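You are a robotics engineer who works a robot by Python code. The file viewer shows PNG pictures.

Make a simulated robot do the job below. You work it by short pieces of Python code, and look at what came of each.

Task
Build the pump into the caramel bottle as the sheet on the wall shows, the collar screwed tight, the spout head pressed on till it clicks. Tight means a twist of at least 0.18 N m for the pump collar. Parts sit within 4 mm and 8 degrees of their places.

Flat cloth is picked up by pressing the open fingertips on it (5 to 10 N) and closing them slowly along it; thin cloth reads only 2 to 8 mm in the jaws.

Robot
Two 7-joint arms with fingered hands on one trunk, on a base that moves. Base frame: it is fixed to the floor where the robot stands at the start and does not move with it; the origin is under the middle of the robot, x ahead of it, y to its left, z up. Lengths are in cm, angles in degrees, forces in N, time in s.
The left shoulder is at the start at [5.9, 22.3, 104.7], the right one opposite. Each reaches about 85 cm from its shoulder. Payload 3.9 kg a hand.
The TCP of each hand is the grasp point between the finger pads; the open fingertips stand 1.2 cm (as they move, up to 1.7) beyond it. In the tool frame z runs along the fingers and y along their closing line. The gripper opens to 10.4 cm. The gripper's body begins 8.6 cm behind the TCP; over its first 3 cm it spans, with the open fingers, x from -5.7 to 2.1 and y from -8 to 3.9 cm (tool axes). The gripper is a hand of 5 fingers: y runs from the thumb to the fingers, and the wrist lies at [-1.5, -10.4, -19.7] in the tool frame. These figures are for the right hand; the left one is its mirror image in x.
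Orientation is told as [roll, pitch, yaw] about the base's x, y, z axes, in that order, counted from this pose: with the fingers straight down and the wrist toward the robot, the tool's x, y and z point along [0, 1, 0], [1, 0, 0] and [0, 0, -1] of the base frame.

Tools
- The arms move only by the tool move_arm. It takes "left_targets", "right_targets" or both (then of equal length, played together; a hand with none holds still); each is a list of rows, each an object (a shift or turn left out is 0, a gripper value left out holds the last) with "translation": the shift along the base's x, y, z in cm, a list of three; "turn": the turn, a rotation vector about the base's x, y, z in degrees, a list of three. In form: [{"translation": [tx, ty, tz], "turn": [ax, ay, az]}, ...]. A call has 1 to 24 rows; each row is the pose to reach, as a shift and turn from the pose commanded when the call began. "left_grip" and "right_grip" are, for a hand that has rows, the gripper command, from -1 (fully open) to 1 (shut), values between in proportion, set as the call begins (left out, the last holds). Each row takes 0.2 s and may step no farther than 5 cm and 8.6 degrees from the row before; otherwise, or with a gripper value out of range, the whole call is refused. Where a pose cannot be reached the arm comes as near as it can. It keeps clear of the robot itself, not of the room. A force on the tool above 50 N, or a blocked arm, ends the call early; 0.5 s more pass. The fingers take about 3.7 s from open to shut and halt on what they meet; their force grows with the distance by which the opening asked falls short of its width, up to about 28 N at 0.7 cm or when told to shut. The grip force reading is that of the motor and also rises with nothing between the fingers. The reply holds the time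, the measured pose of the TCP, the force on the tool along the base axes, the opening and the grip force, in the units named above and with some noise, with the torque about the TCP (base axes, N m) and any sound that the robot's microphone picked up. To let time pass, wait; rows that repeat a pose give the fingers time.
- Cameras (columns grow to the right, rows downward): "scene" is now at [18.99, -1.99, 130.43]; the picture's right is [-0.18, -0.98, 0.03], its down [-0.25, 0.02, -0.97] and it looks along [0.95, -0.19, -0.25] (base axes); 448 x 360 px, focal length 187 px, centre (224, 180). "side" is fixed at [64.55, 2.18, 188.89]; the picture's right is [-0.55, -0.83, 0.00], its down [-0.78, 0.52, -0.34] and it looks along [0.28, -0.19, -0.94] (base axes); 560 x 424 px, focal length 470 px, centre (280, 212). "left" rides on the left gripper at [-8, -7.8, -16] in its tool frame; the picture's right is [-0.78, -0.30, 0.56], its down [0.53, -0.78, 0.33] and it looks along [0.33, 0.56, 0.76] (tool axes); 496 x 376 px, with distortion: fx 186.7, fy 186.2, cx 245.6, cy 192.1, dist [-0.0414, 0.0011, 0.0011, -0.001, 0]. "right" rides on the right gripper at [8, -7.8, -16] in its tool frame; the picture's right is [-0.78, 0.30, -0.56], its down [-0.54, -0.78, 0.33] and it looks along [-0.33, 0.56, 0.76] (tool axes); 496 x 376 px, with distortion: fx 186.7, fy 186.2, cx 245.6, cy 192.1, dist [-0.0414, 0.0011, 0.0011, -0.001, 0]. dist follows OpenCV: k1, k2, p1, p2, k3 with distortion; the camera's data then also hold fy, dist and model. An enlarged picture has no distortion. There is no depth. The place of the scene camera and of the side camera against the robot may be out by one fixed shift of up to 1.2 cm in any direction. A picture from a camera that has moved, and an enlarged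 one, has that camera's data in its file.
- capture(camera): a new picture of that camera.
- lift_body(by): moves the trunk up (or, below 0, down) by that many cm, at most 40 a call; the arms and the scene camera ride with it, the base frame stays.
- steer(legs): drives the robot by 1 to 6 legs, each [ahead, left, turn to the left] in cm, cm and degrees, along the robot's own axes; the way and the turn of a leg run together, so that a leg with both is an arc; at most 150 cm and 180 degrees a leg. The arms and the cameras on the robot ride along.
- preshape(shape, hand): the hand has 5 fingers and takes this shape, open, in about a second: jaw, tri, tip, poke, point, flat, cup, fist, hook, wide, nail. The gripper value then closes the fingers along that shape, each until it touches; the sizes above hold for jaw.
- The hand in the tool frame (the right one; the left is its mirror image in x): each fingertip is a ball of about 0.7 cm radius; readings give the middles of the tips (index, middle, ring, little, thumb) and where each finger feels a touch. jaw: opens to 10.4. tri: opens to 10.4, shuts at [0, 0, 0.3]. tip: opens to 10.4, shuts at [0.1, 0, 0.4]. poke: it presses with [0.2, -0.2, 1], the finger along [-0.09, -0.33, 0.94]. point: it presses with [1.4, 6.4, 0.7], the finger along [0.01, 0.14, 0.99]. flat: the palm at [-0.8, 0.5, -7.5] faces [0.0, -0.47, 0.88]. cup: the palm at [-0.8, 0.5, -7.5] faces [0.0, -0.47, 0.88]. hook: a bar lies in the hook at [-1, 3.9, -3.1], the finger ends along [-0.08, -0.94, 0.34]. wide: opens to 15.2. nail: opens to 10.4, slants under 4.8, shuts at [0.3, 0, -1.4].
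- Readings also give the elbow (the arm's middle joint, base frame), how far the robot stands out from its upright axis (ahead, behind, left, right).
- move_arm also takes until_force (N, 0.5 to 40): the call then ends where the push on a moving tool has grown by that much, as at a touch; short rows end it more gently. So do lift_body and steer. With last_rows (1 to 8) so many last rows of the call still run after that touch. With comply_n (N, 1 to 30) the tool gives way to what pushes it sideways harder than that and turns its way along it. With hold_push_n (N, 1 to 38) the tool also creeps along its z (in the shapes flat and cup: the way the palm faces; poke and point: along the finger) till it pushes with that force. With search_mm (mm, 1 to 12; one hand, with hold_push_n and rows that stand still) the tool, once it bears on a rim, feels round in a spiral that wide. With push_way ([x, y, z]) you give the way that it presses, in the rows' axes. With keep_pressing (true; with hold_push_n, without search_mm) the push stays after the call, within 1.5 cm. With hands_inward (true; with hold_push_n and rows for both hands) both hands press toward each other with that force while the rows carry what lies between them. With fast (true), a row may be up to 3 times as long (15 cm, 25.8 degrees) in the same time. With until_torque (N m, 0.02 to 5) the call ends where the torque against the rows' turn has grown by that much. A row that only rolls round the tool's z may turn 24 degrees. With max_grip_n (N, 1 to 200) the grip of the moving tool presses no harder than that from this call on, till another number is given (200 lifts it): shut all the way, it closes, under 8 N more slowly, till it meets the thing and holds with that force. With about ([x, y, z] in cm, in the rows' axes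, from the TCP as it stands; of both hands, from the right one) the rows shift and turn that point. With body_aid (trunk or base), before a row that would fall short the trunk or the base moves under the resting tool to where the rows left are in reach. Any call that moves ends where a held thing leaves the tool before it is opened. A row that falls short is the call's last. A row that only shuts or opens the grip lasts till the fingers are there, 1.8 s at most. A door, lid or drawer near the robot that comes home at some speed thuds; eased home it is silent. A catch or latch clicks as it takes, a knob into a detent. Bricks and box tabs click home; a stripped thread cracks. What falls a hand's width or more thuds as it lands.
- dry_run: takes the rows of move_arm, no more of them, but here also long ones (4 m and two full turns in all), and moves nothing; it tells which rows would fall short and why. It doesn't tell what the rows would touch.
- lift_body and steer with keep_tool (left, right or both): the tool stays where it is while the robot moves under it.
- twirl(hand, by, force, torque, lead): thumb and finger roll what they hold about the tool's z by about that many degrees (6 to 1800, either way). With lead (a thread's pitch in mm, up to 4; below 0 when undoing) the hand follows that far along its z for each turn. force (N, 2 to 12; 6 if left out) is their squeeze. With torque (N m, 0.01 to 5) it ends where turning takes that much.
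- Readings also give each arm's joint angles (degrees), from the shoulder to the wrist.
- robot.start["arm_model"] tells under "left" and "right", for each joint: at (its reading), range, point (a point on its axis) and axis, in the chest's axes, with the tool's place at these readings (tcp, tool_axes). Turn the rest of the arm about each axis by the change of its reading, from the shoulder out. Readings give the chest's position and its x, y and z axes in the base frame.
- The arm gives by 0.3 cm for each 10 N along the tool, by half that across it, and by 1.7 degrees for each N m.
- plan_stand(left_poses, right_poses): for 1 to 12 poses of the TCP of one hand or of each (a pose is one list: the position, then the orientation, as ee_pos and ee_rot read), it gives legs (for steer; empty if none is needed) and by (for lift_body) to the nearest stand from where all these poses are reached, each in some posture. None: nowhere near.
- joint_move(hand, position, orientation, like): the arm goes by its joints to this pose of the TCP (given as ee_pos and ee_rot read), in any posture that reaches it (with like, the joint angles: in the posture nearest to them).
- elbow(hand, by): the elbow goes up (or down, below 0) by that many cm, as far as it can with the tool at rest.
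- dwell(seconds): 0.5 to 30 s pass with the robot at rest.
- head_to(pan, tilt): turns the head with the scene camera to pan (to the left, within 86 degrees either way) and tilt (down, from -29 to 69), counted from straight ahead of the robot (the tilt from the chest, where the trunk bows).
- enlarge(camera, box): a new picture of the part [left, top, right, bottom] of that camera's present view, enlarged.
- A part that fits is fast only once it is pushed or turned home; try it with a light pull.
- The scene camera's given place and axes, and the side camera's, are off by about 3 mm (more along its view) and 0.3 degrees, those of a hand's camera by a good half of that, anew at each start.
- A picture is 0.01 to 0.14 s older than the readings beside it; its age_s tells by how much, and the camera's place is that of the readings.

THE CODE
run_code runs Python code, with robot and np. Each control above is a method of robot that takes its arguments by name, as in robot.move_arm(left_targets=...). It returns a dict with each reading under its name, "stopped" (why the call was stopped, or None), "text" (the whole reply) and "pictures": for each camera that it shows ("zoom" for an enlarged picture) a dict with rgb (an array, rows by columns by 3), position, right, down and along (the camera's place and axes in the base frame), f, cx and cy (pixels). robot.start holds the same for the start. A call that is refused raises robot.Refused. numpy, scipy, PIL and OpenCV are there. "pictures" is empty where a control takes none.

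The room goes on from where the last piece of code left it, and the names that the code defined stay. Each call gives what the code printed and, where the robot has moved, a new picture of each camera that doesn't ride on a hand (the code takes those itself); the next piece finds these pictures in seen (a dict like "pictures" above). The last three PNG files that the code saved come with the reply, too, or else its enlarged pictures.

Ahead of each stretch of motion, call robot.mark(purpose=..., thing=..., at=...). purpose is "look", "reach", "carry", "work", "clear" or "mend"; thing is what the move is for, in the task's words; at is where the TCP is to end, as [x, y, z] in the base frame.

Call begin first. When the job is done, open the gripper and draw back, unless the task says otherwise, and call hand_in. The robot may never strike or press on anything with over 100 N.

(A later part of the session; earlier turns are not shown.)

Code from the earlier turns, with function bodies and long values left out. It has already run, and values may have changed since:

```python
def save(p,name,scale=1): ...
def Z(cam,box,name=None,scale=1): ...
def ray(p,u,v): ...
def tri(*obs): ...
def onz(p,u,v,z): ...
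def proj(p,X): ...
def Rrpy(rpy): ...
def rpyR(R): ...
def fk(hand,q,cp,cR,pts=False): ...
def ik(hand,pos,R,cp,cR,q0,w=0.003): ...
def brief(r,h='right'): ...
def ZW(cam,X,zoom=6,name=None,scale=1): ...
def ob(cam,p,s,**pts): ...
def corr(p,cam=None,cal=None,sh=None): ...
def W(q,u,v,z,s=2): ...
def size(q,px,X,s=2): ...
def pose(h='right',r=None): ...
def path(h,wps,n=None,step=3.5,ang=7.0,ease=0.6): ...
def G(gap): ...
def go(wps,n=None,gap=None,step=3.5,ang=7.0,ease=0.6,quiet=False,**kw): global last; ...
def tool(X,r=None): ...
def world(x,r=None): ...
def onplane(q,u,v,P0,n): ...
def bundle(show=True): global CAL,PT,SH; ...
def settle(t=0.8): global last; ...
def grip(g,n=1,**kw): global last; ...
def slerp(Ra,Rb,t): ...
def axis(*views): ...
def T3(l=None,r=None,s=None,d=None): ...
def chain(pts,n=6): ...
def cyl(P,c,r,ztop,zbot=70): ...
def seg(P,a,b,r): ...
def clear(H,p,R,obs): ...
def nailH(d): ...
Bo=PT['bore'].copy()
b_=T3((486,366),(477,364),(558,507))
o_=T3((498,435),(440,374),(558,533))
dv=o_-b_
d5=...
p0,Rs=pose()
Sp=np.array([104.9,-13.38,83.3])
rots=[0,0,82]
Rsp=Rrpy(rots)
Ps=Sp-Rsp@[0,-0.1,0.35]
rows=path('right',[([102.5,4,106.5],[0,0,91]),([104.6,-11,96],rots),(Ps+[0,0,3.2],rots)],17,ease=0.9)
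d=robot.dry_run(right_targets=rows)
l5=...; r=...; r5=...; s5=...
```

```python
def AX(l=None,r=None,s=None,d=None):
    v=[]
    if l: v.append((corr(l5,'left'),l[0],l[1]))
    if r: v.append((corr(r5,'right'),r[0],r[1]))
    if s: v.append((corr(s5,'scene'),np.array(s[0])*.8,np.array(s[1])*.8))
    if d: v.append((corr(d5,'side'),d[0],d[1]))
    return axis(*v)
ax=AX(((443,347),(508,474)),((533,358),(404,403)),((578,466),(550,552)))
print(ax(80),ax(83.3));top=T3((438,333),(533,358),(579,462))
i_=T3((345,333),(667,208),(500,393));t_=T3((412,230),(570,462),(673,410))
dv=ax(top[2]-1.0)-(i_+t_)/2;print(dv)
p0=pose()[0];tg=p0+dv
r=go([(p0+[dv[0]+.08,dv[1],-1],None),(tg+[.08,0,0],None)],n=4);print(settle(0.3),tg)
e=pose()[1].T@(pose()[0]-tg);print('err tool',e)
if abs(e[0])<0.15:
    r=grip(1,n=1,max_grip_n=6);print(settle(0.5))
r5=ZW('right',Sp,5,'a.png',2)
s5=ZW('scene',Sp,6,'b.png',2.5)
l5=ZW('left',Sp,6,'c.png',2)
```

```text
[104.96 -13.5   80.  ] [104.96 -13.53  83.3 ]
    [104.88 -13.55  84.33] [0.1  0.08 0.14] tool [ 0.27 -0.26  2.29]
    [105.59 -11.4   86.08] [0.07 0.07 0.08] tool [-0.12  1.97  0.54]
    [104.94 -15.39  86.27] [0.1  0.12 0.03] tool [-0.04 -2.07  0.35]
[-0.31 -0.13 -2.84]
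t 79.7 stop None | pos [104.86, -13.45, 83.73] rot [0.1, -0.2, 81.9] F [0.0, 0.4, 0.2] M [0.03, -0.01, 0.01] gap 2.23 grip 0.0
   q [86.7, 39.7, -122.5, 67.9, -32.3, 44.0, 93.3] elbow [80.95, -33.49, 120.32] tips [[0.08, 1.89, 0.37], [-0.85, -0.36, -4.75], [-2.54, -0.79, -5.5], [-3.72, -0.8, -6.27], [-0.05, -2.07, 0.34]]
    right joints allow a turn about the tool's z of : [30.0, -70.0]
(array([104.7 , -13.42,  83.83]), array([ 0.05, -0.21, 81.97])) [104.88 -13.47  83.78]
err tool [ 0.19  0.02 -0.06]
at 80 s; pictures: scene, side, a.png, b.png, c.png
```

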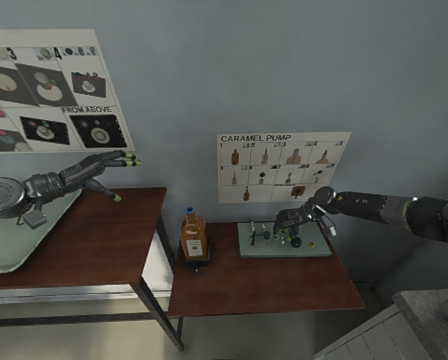

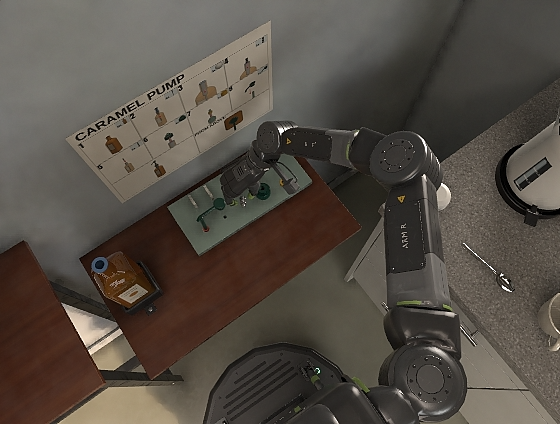

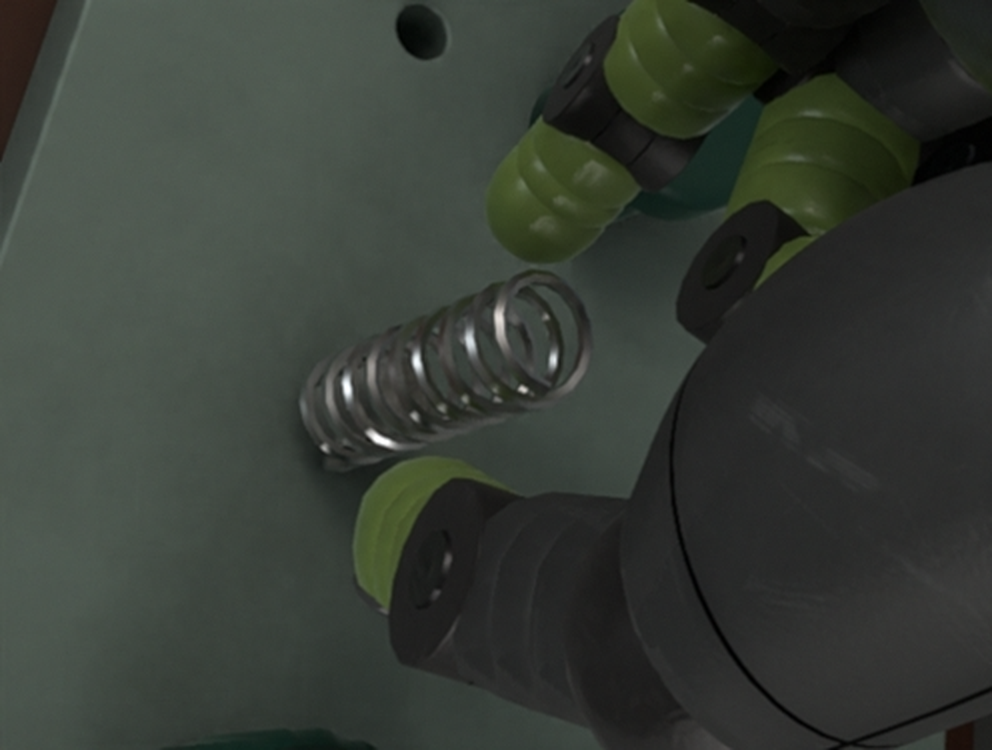

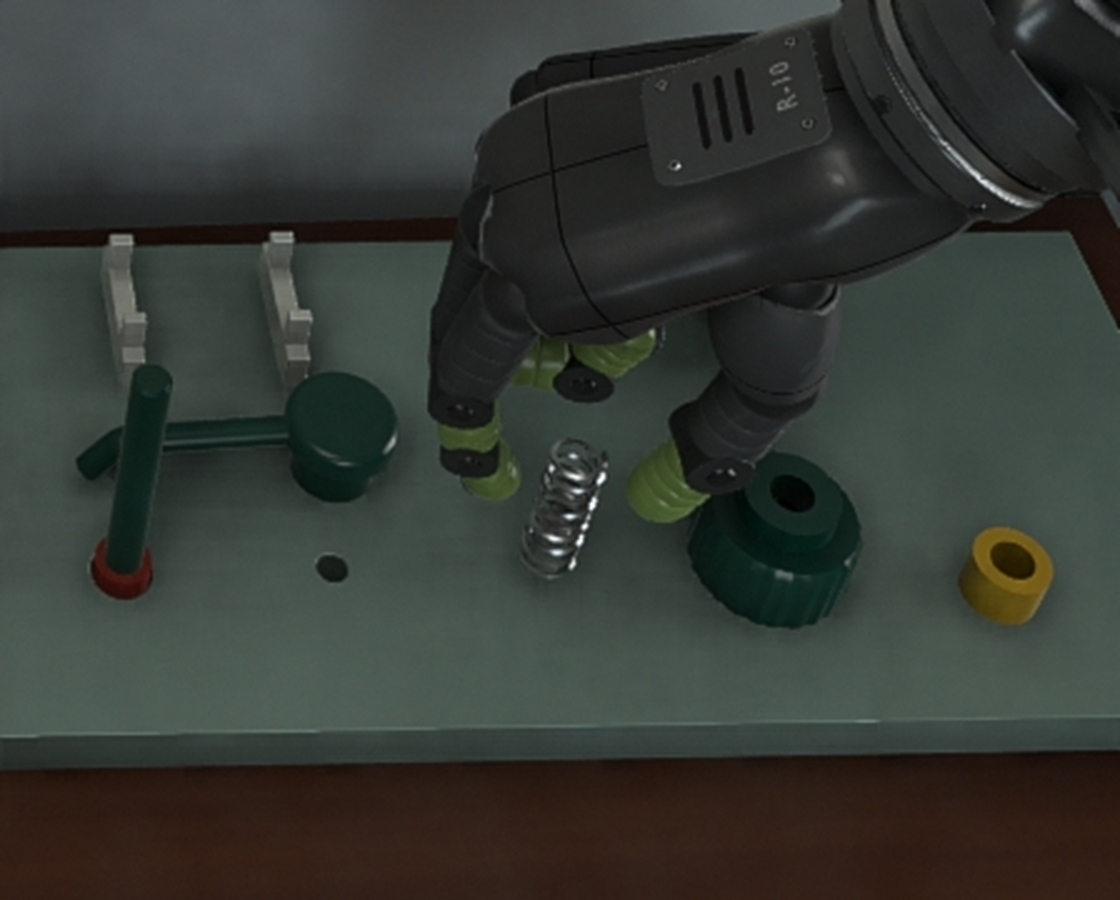

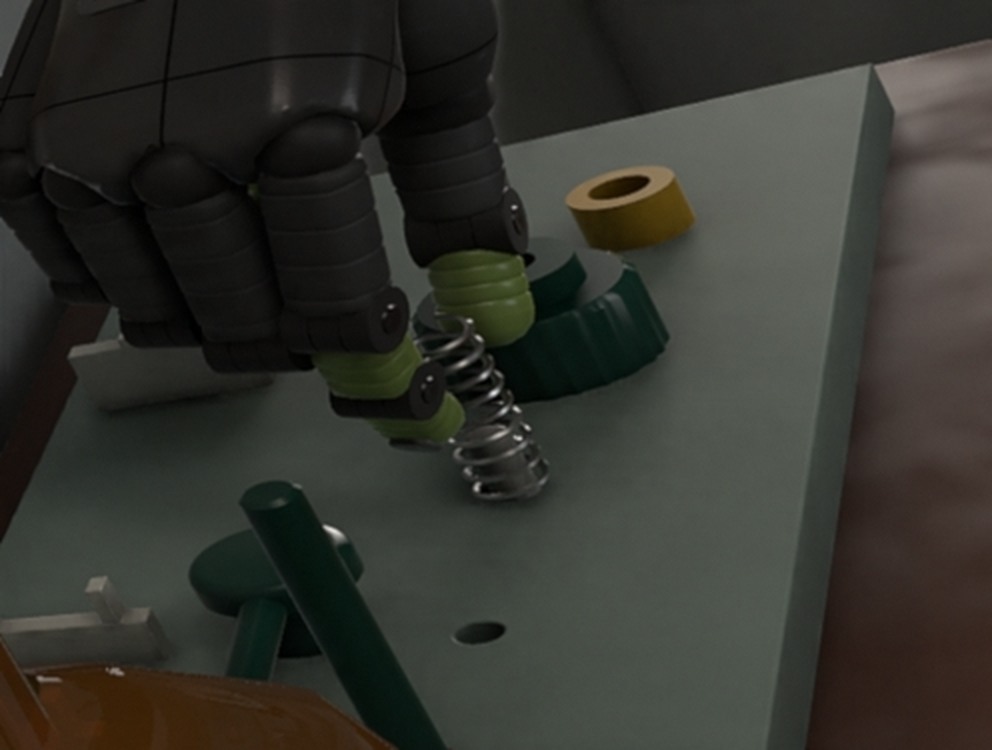

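```python
ax=AX(((443,347),(508,474)),((543,335),(340,415)),((578,466),(550,552)))
i_=T3((422,416),(546,205),(492,474));t_=T3((486,314),(425,525),(661,491))
dv=ax(83.4)-(i_+t_)/2;print(dv,pose()[1].T@dv)
r=robot.move_arm(right_targets=[{'translation':[float(dv[0]*.5),float(dv[1]*.5),0]}]*5,right_grip=1,max_grip_n=6);last=r;brief(r);print(settle(0.5))
r5=ZW('right',Sp,5,'a.png',2)
s5=ZW('scene',Sp,6,'b.png',2.5)
l5=ZW('left',Sp,6,'c.png',2)
```

```text
[105.09 -11.54  83.4 ] [0.09 0.08 0.05] tool [-0.13  1.92  0.44]
    [104.49 -15.51  83.53] [0.12 0.15 0.04] tool [-0.09 -2.1   0.29]
[ 0.07  0.09 -0.06] [-0.06  0.1   0.07]
t 81.6 stop None | pos [104.99, -13.4, 83.77] rot [0.1, -0.2, 81.9] F [0.1, -0.6, -0.2] M [0.02, -0.01, -0.02] gap 0.81 grip 5.7
   q [86.7, 39.5, -122.4, 67.7, -32.3, 44.0, 93.4] elbow [81.24, -33.12, 119.59] tips [[0.12, 1.02, 0.42], [-0.84, -0.35, -5.55], [-2.55, -0.72, -6.36], [-3.55, -0.75, -6.96], [-0.13, -1.36, 0.32]]
    left_mean force : [-0.18, 0.05, -0.15]
    right_mean force : [0.04, -0.02, -0.17]
    right_touch : [[0.11, 0.64, 0.45], None, None, None, [0.05, -0.73, 0.26]]
    right joints allow a turn about the tool's z of : [30.0, -70.0]
(array([104.88, -13.42,  83.88]), array([ 0.07, -0.2 , 81.93]))
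at 82 s; pictures: scene, side, a.png, b.png, c.png
```

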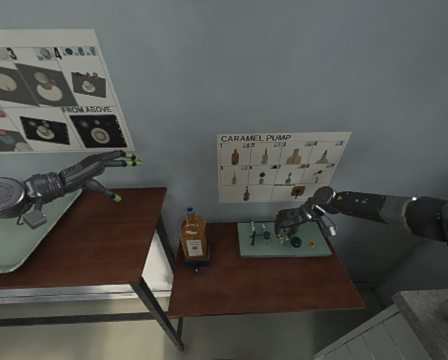

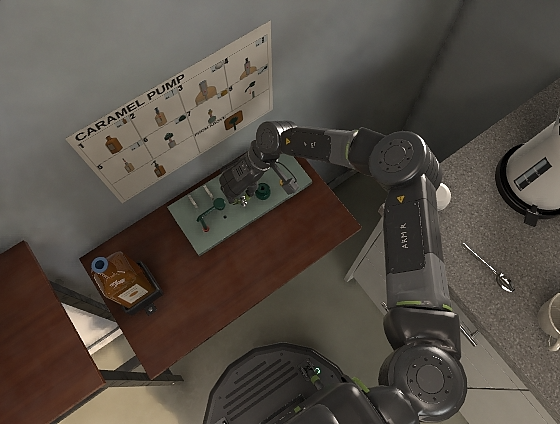

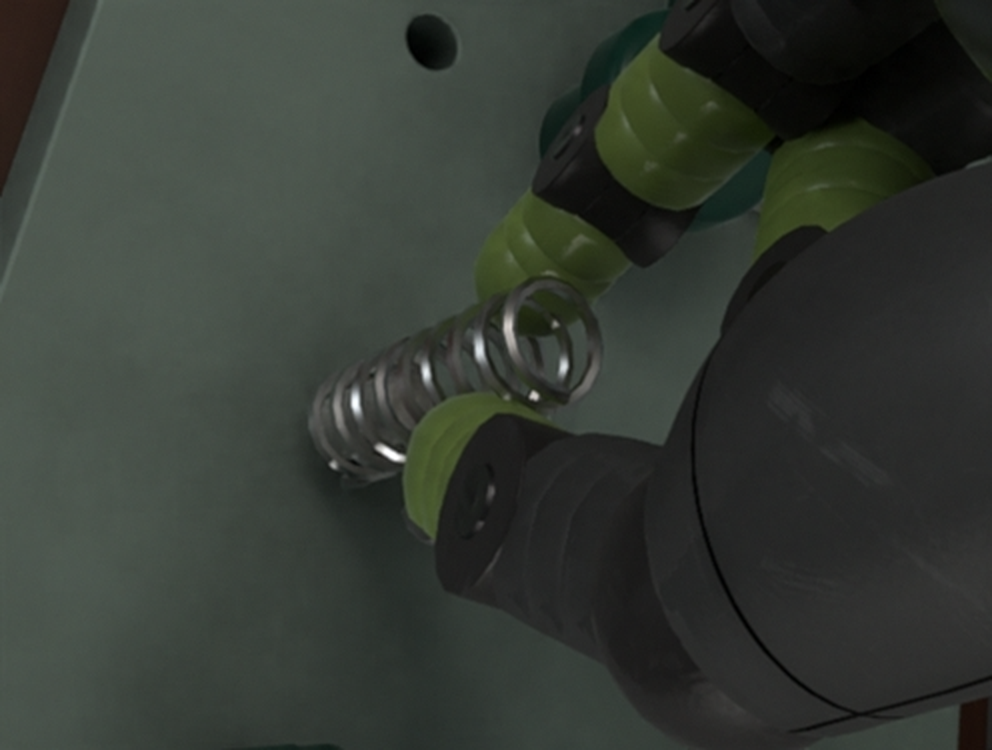

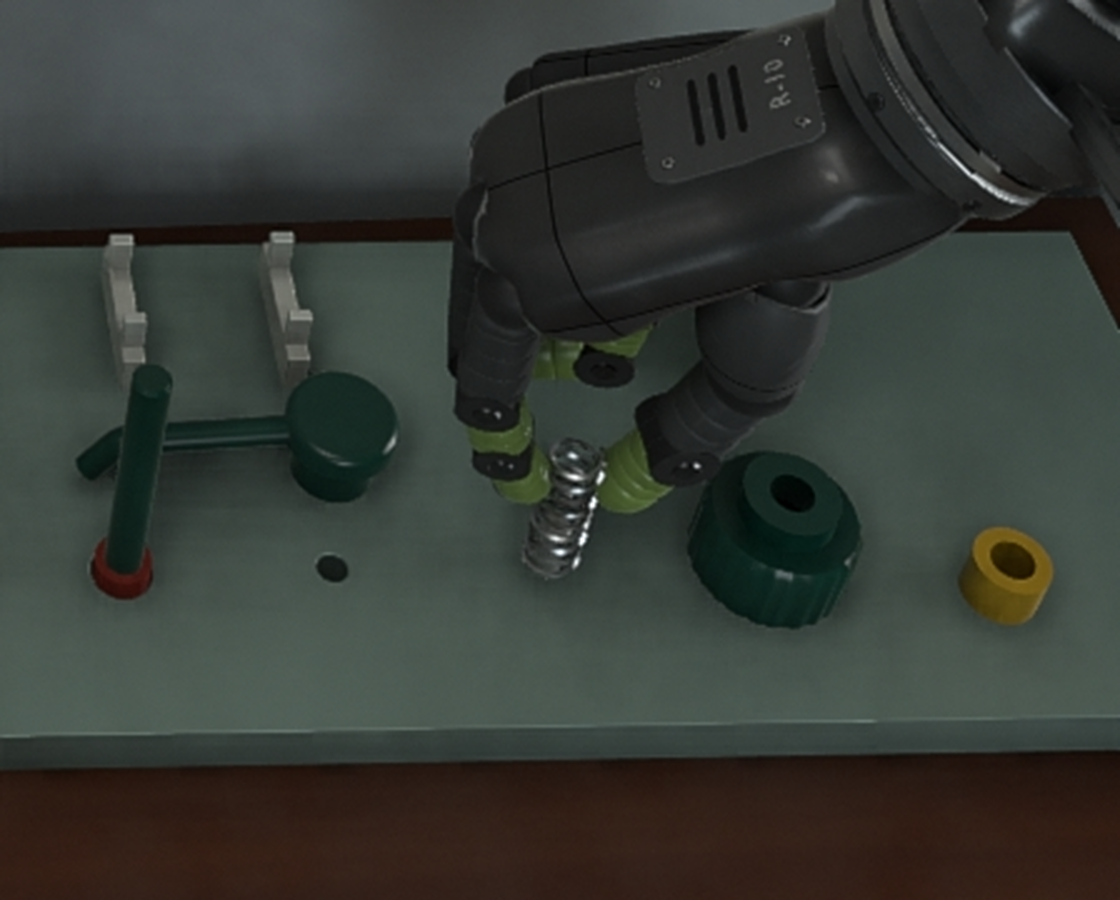

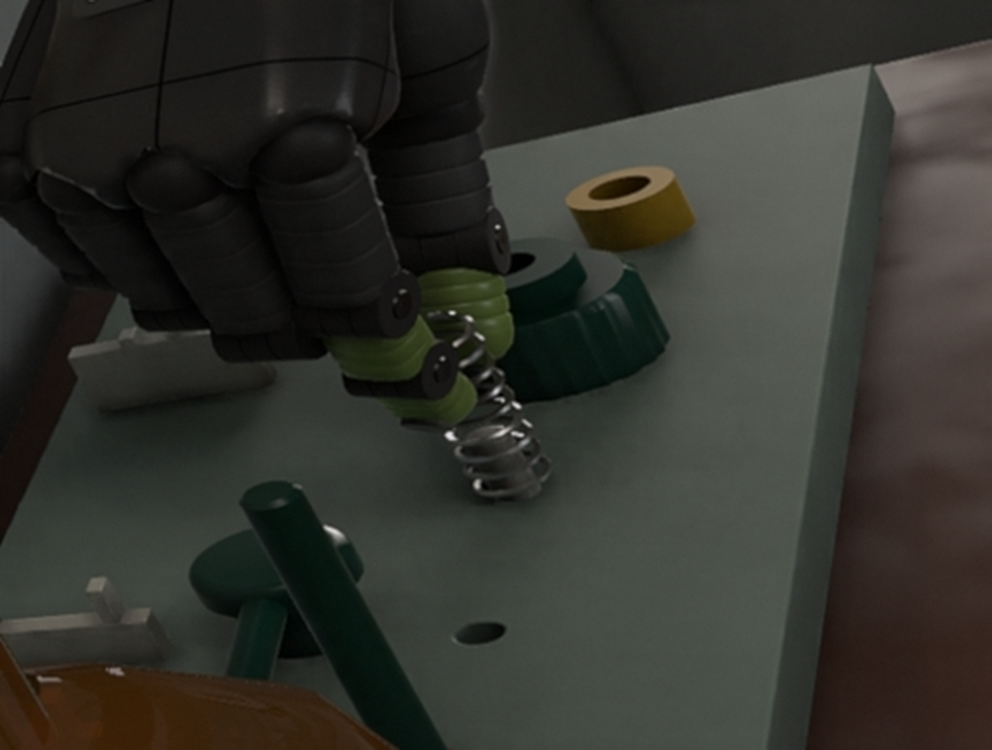

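```python
p0,Rs=pose();st_=np.array([0.0,-0.1,4.2])
Pe=Bo+[0,0,1.0]-Rs@st_
robot.mark(purpose='carry',thing='spring',at=[float(x) for x in Pe-[0,0,3.6]])
rows=path('right',[(p0+[0,0,3],None),(p0+[0,0,6],None),([103.5,-3,103],None),([101.5,11.5,109.8],None),(Pe,None)],22,ease=0.95)
d=robot.dry_run(right_targets=rows);print(d['text'])
def looks(X,zr=5,zl=6):
    global r5,s5,l5
    r5=ZW('right',X,zr,'a.png',2);s5=ZW('scene',X,6,'b.png',2.5);l5=ZW('left',X,zl,'c.png',2)
if 'every row is in reach' in d['text']:
    r=robot.move_arm(right_targets=rows);last=r;brief(r);print(settle(),Pe)
    looks(Bo+[0,0,2.5],5,5)
```

```text
every row is in reach
right fingertips at the last pose, as now bent (base frame): [[100.9, 19.7, 108.5], [101.6, 18.2, 114.4], [103.2, 17.7, 115.2], [104.3, 17.5, 115.8], [100.7, 17.4, 108.6]]
t 86.3 stop None | pos [101.01, 18.71, 108.93] rot [0.1, -0.1, 81.9] F [0.0, -0.6, -0.1] M [0.01, 0.0, 0.02] gap 0.67 grip 6.0
   q [119.7, 6.1, -123.4, 78.6, -29.7, 38.4, 141.1] elbow [84.12, -15.36, 137.67] tips [[0.06, 1.14, 0.38], [-0.83, -0.3, -5.75], [-2.46, -0.43, -6.58], [-3.69, -0.47, -6.93], [0.16, -1.33, 0.36]]
    right_touch : [[0.12, 0.6, 0.42], None, None, None, [-0.07, -0.67, 0.27]]
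    right joints allow a turn about the tool's z of : [30.0, -60.0]
(array([100.84,  18.81, 108.91]), array([ 0.12, -0.06, 81.96])) [100.82  18.57 109.01]
at 86 s; pictures: scene, side, a.png, b.png, c.png
```

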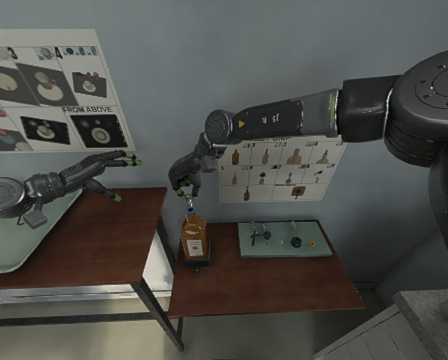

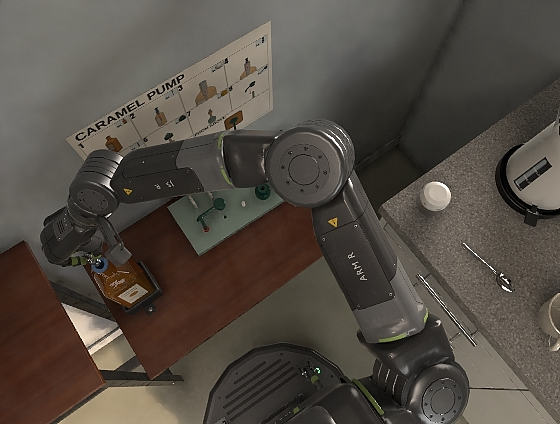

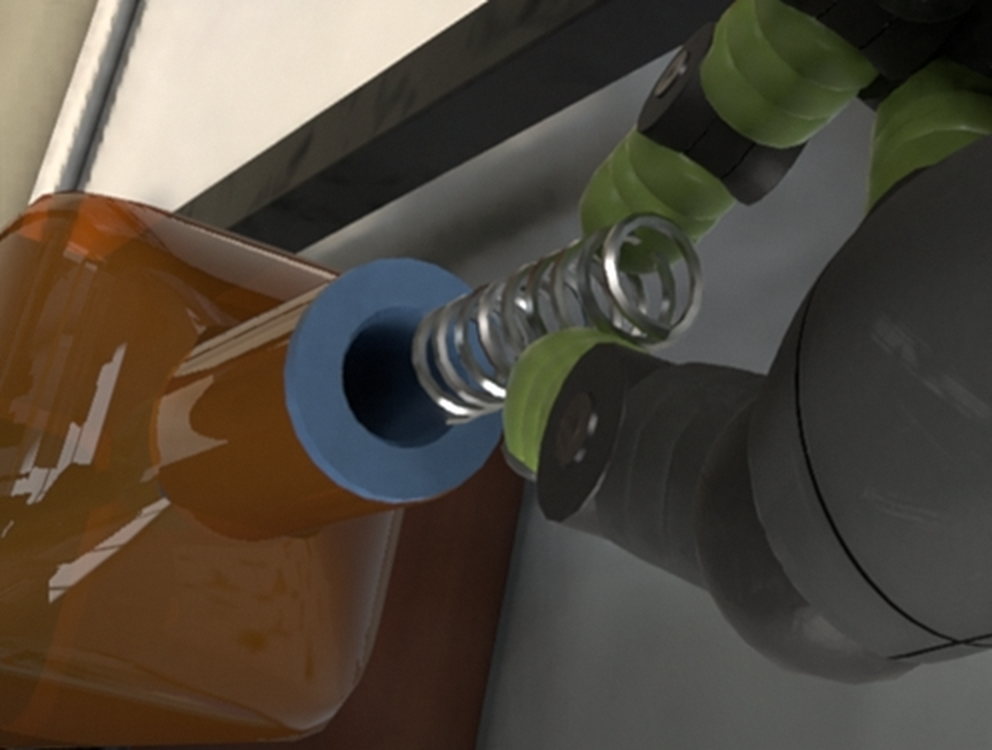

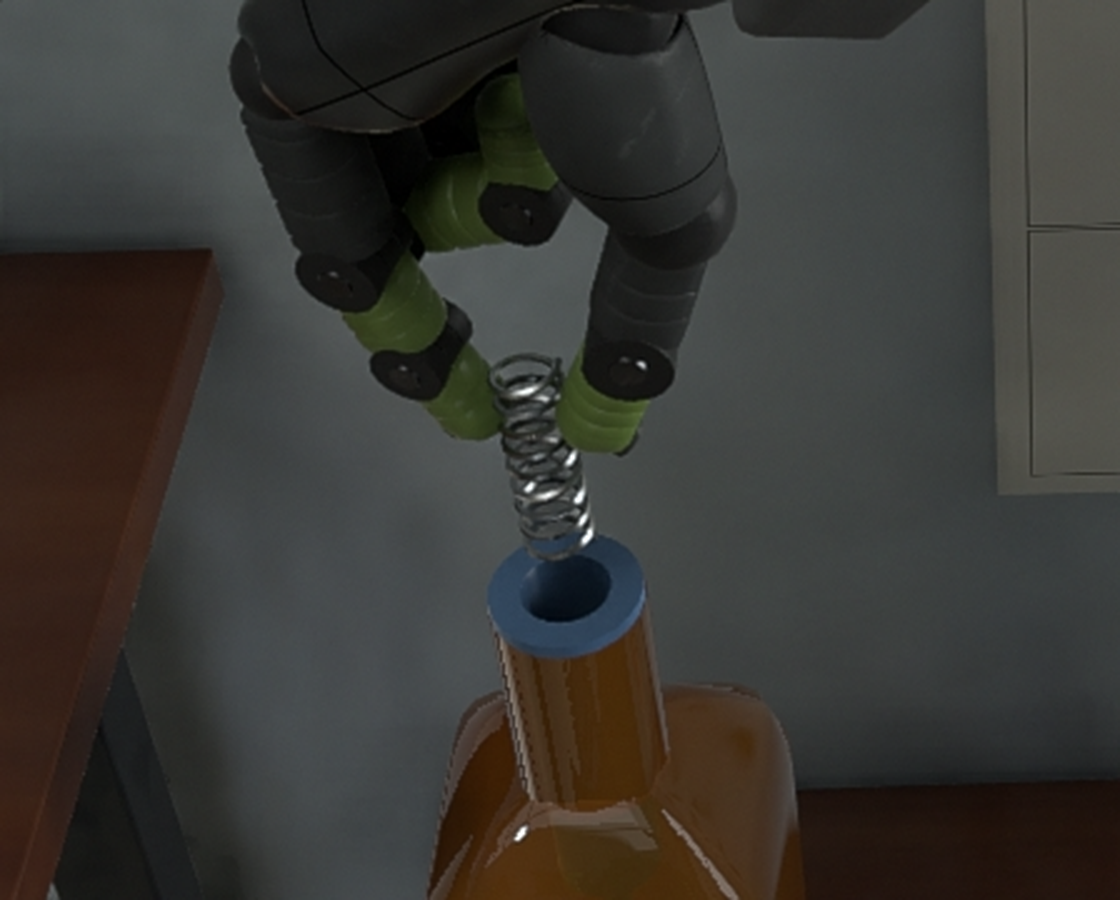

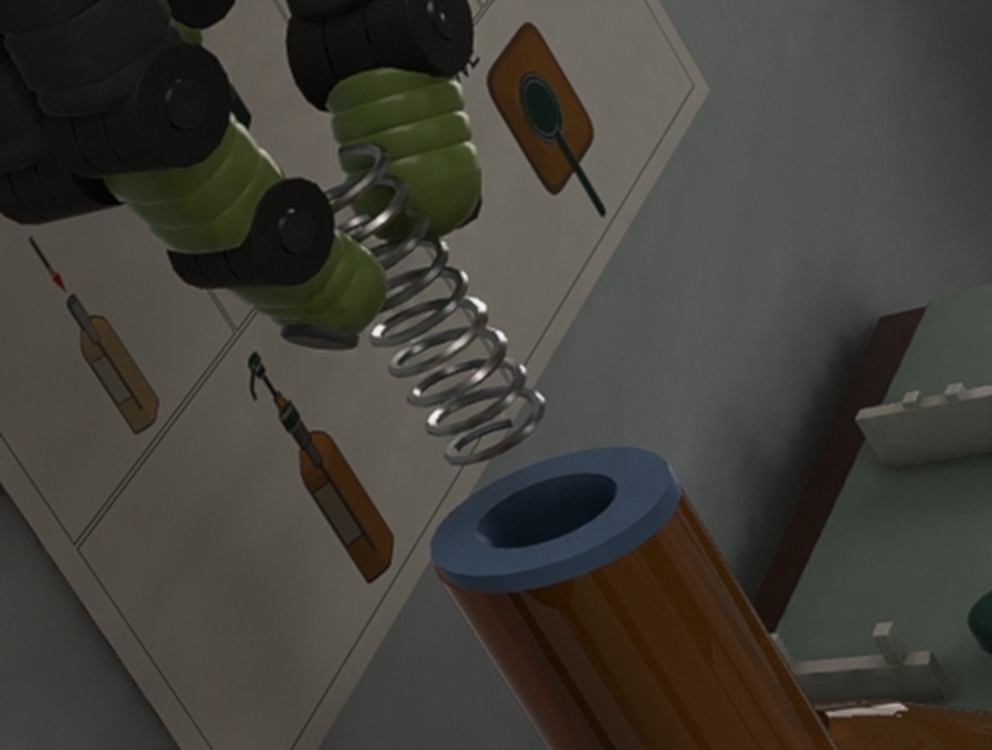

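```python
ax=AX(((433,330),(475.5,400)),None,((527,380),(558,530)))
o_=T3((546,511),None,(566,588));print(ax(104.8)-o_,ax(108.5)-o_)
dv=o_-ax(105);p0=pose()[0]
r=go([(p0+[dv[0]*.5,dv[1]*.5,-0.7],None),(p0+[dv[0]*.5,dv[1]*.5,-3.4],None)],n=8,until_force=3,ease=0.8);print(settle(0.3))
looks(Bo+[0,0,1],5,5)
```

```text
[100.82  18.49 103.78] [0.02 0.02] tool [-0.03 -0.32  5.13]
[ 0.06 -0.04  1.02] [-0.01  0.03  4.72]
t 88.5 stop None | pos [100.85, 18.6, 105.62] rot [0.1, -0.2, 81.9] F [0.1, -0.4, 0.1] M [-0.02, -0.03, -0.01] gap 0.67 grip 5.9
   q [117.0, 5.7, -125.0, 80.0, -30.9, 34.4, 140.5] elbow [84.57, -15.53, 136.27] tips [[0.06, 1.14, 0.38], [-0.83, -0.3, -5.75], [-2.46, -0.43, -6.58], [-3.69, -0.47, -6.93], [0.16, -1.33, 0.36]]
    right_touch : [[0.1, 0.57, 0.39], None, None, None, [0.01, -0.64, 0.3]]
    right joints allow a turn about the tool's z of : [30.0, -70.0]
(array([100.71,  18.68, 105.65]), array([ 0.03, -0.12, 81.93]))
at 89 s; pictures: scene, side, a.png, b.png, c.png
```

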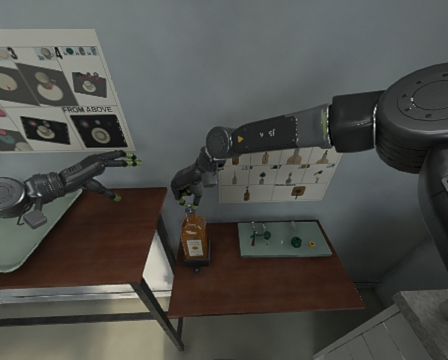

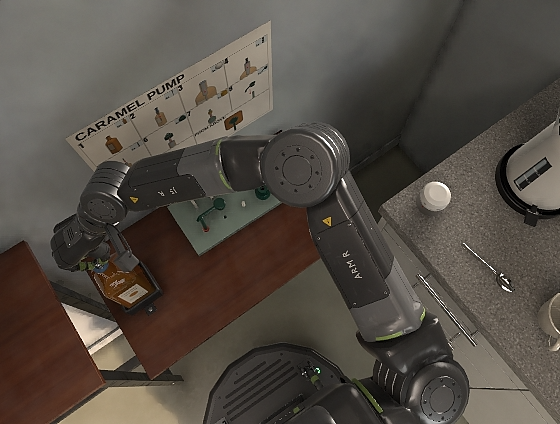

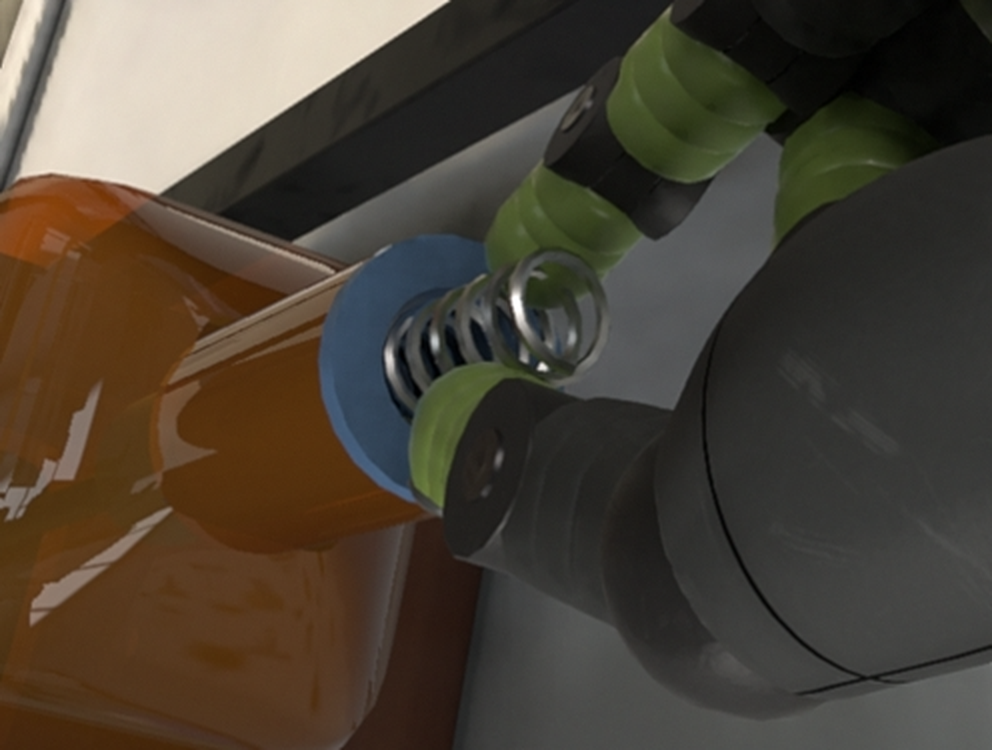

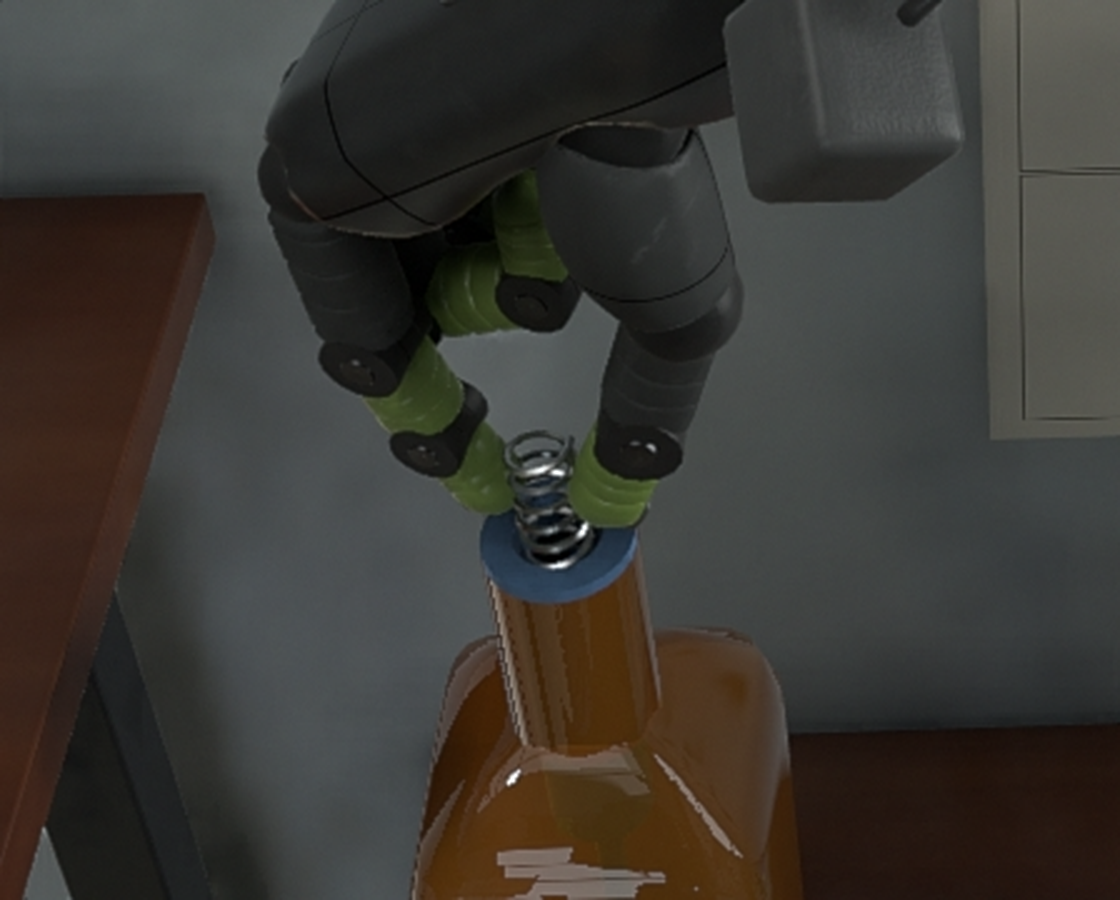

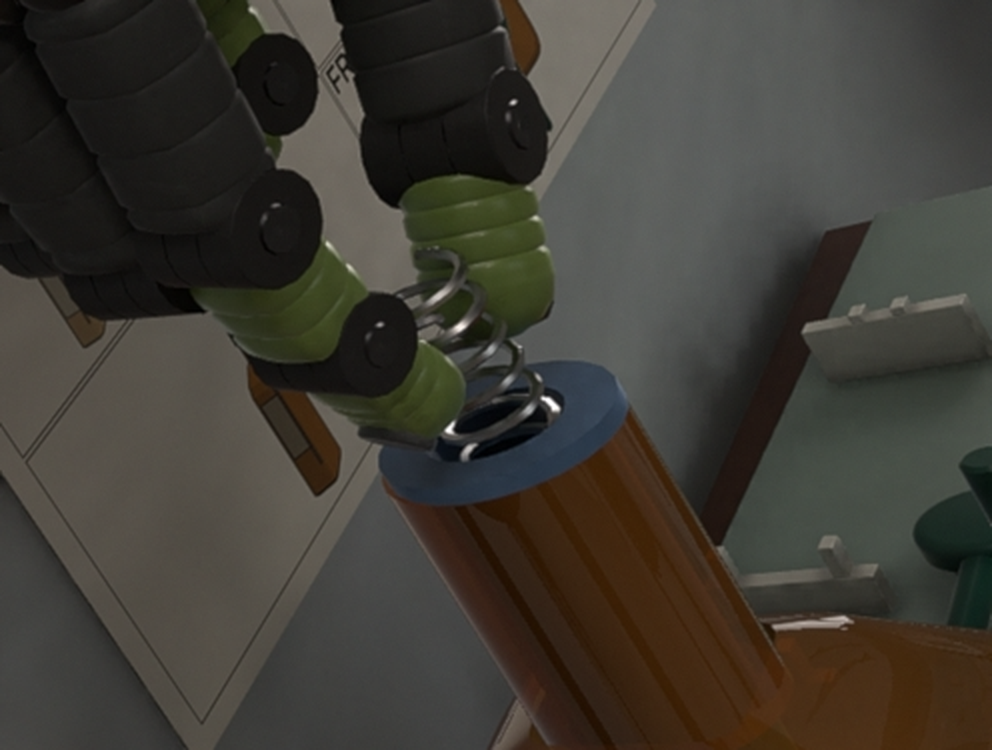

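```python
robot.mark(purpose='clear',thing='spring',at=[float(x) for x in pose()[0]])
r=grip(G(2.3));settle(0.5)
chk=ZW('right',Bo,5,'d.png',2)
from IPython.display import display
```

```text
t 90.3 stop None | pos [100.83, 18.61, 105.6] rot [0.1, -0.2, 81.9] F [-0.9, -0.3, -0.2] M [-0.02, 0.02, 0.02] gap 2.34 grip 0.1
   q [117.0, 5.7, -125.1, 80.0, -30.9, 34.4, 140.5] elbow [84.66, -15.14, 135.96] tips [[-0.05, 1.94, 0.4], [-0.85, -0.46, -5.01], [-2.4, -0.73, -5.7], [-3.63, -0.86, -6.16], [0.0, -2.05, 0.37]]
    left_mean force : [0.2, 0.0, 0.09]
    right_mean force : [0.15, -0.04, 0.2]
    right joints allow a turn about the tool's z of : [30.0, -70.0]
Traceback (most recent call last):
  File "code57", line 5, in <module>
    from IPython.display import display
ModuleNotFoundError: No module named 'IPython'
at 90 s; pictures: scene, side, d.png
```

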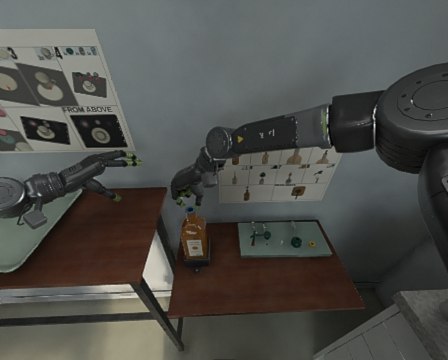

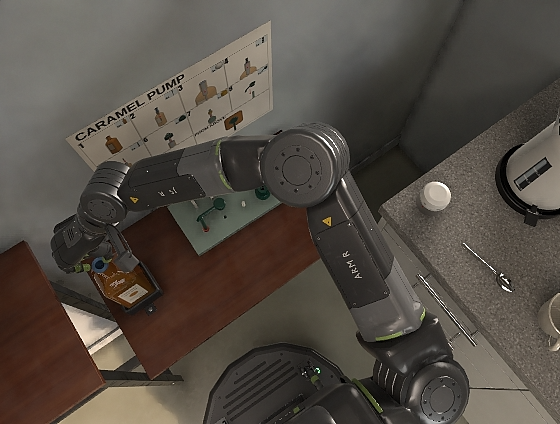

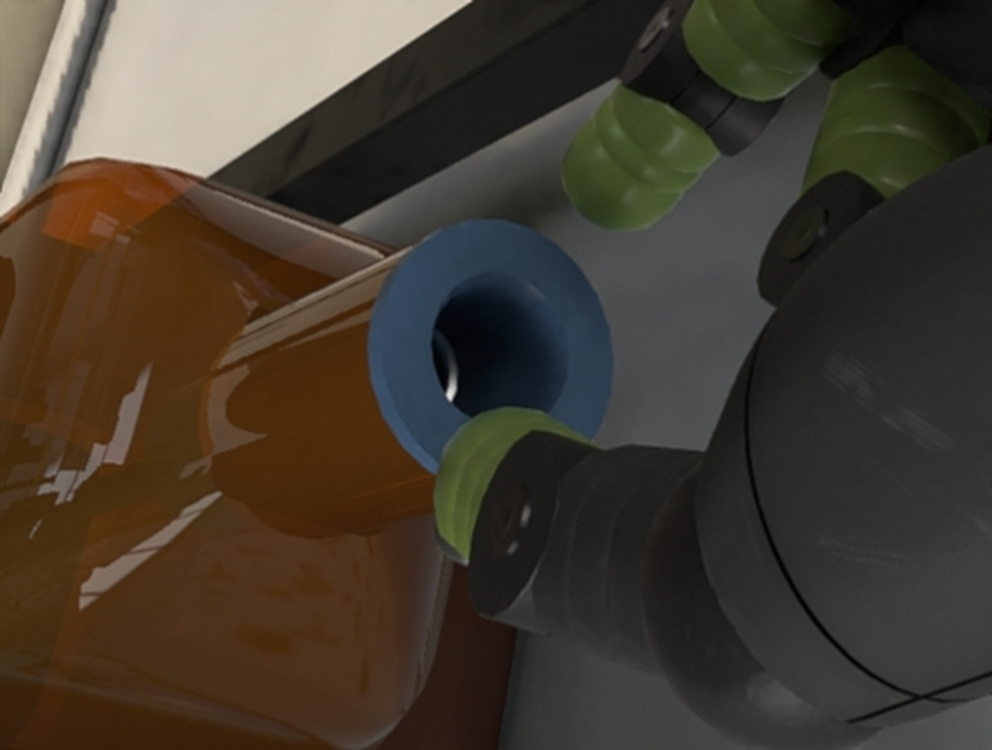

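```python
q=corr(chk,'right');c0=W(q,501,347,Bo[2])
for dz in (1.6,1.8,2,2.2,2.4,2.6): print(dz,np.linalg.norm((W(q,455,372,Bo[2]-dz)-c0)[:2]))
Tp=PT['stem']-[0,0,1.1];p0,Rs=pose()
Pt=Tp-Rs@[-0.08,-0.1,0.38]
robot.mark(purpose='reach',thing='piston stem',at=[float(x) for x in Pt])
rows=path('right',[(p0+[0.3,-2.5,1.3],None),([102.8,7,104],None),([104.4,-1.5,95],None),(Pt+[0,0,3.2],None)],13,ease=0.95)
d=robot.dry_run(right_targets=rows);print(d['text'])
if 'every row is in reach' in d['text']:
    r=robot.move_arm(right_targets=rows);last=r;brief(r);print(settle(),Pt)
    looks(Tp,4,6)
```

```text
1.6 0.28806476980517487
1.8 0.4017018602320969
2 0.5171320059384292
2.2 0.6333756332215763
2.4 0.750054616739817
2.6 0.8669932050296119
every row is in reach
right fingertips at the last pose, as now bent (base frame): [[105.0, -0.4, 89.9], [105.4, -2.9, 95.2], [107.1, -3.4, 96.0], [108.1, -3.6, 96.5], [104.4, -4.3, 90.0]]
t 93.3 stop None | pos [104.74, -2.3, 90.37] rot [0.1, -0.2, 81.9] F [-0.2, -0.4, 0.4] M [0.02, 0.0, -0.01] gap 2.34 grip 0.1
   q [97.6, 30.6, -126.5, 78.4, -35.2, 36.5, 111.9] elbow [83.75, -29.11, 125.08] tips [[-0.05, 1.94, 0.4], [-0.78, -0.36, -4.62], [-2.49, -0.73, -5.55], [-3.63, -0.86, -6.16], [0.0, -2.05, 0.37]]
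    right joints allow a turn about the tool's z of : [20.0, -310.0]
(array([104.68,  -2.22,  90.5 ]), array([-0.02, -0.26, 81.84])) [104.55  -2.34  87.24]
at 93 s; pictures: scene, side, a.png, b.png, c.png
```

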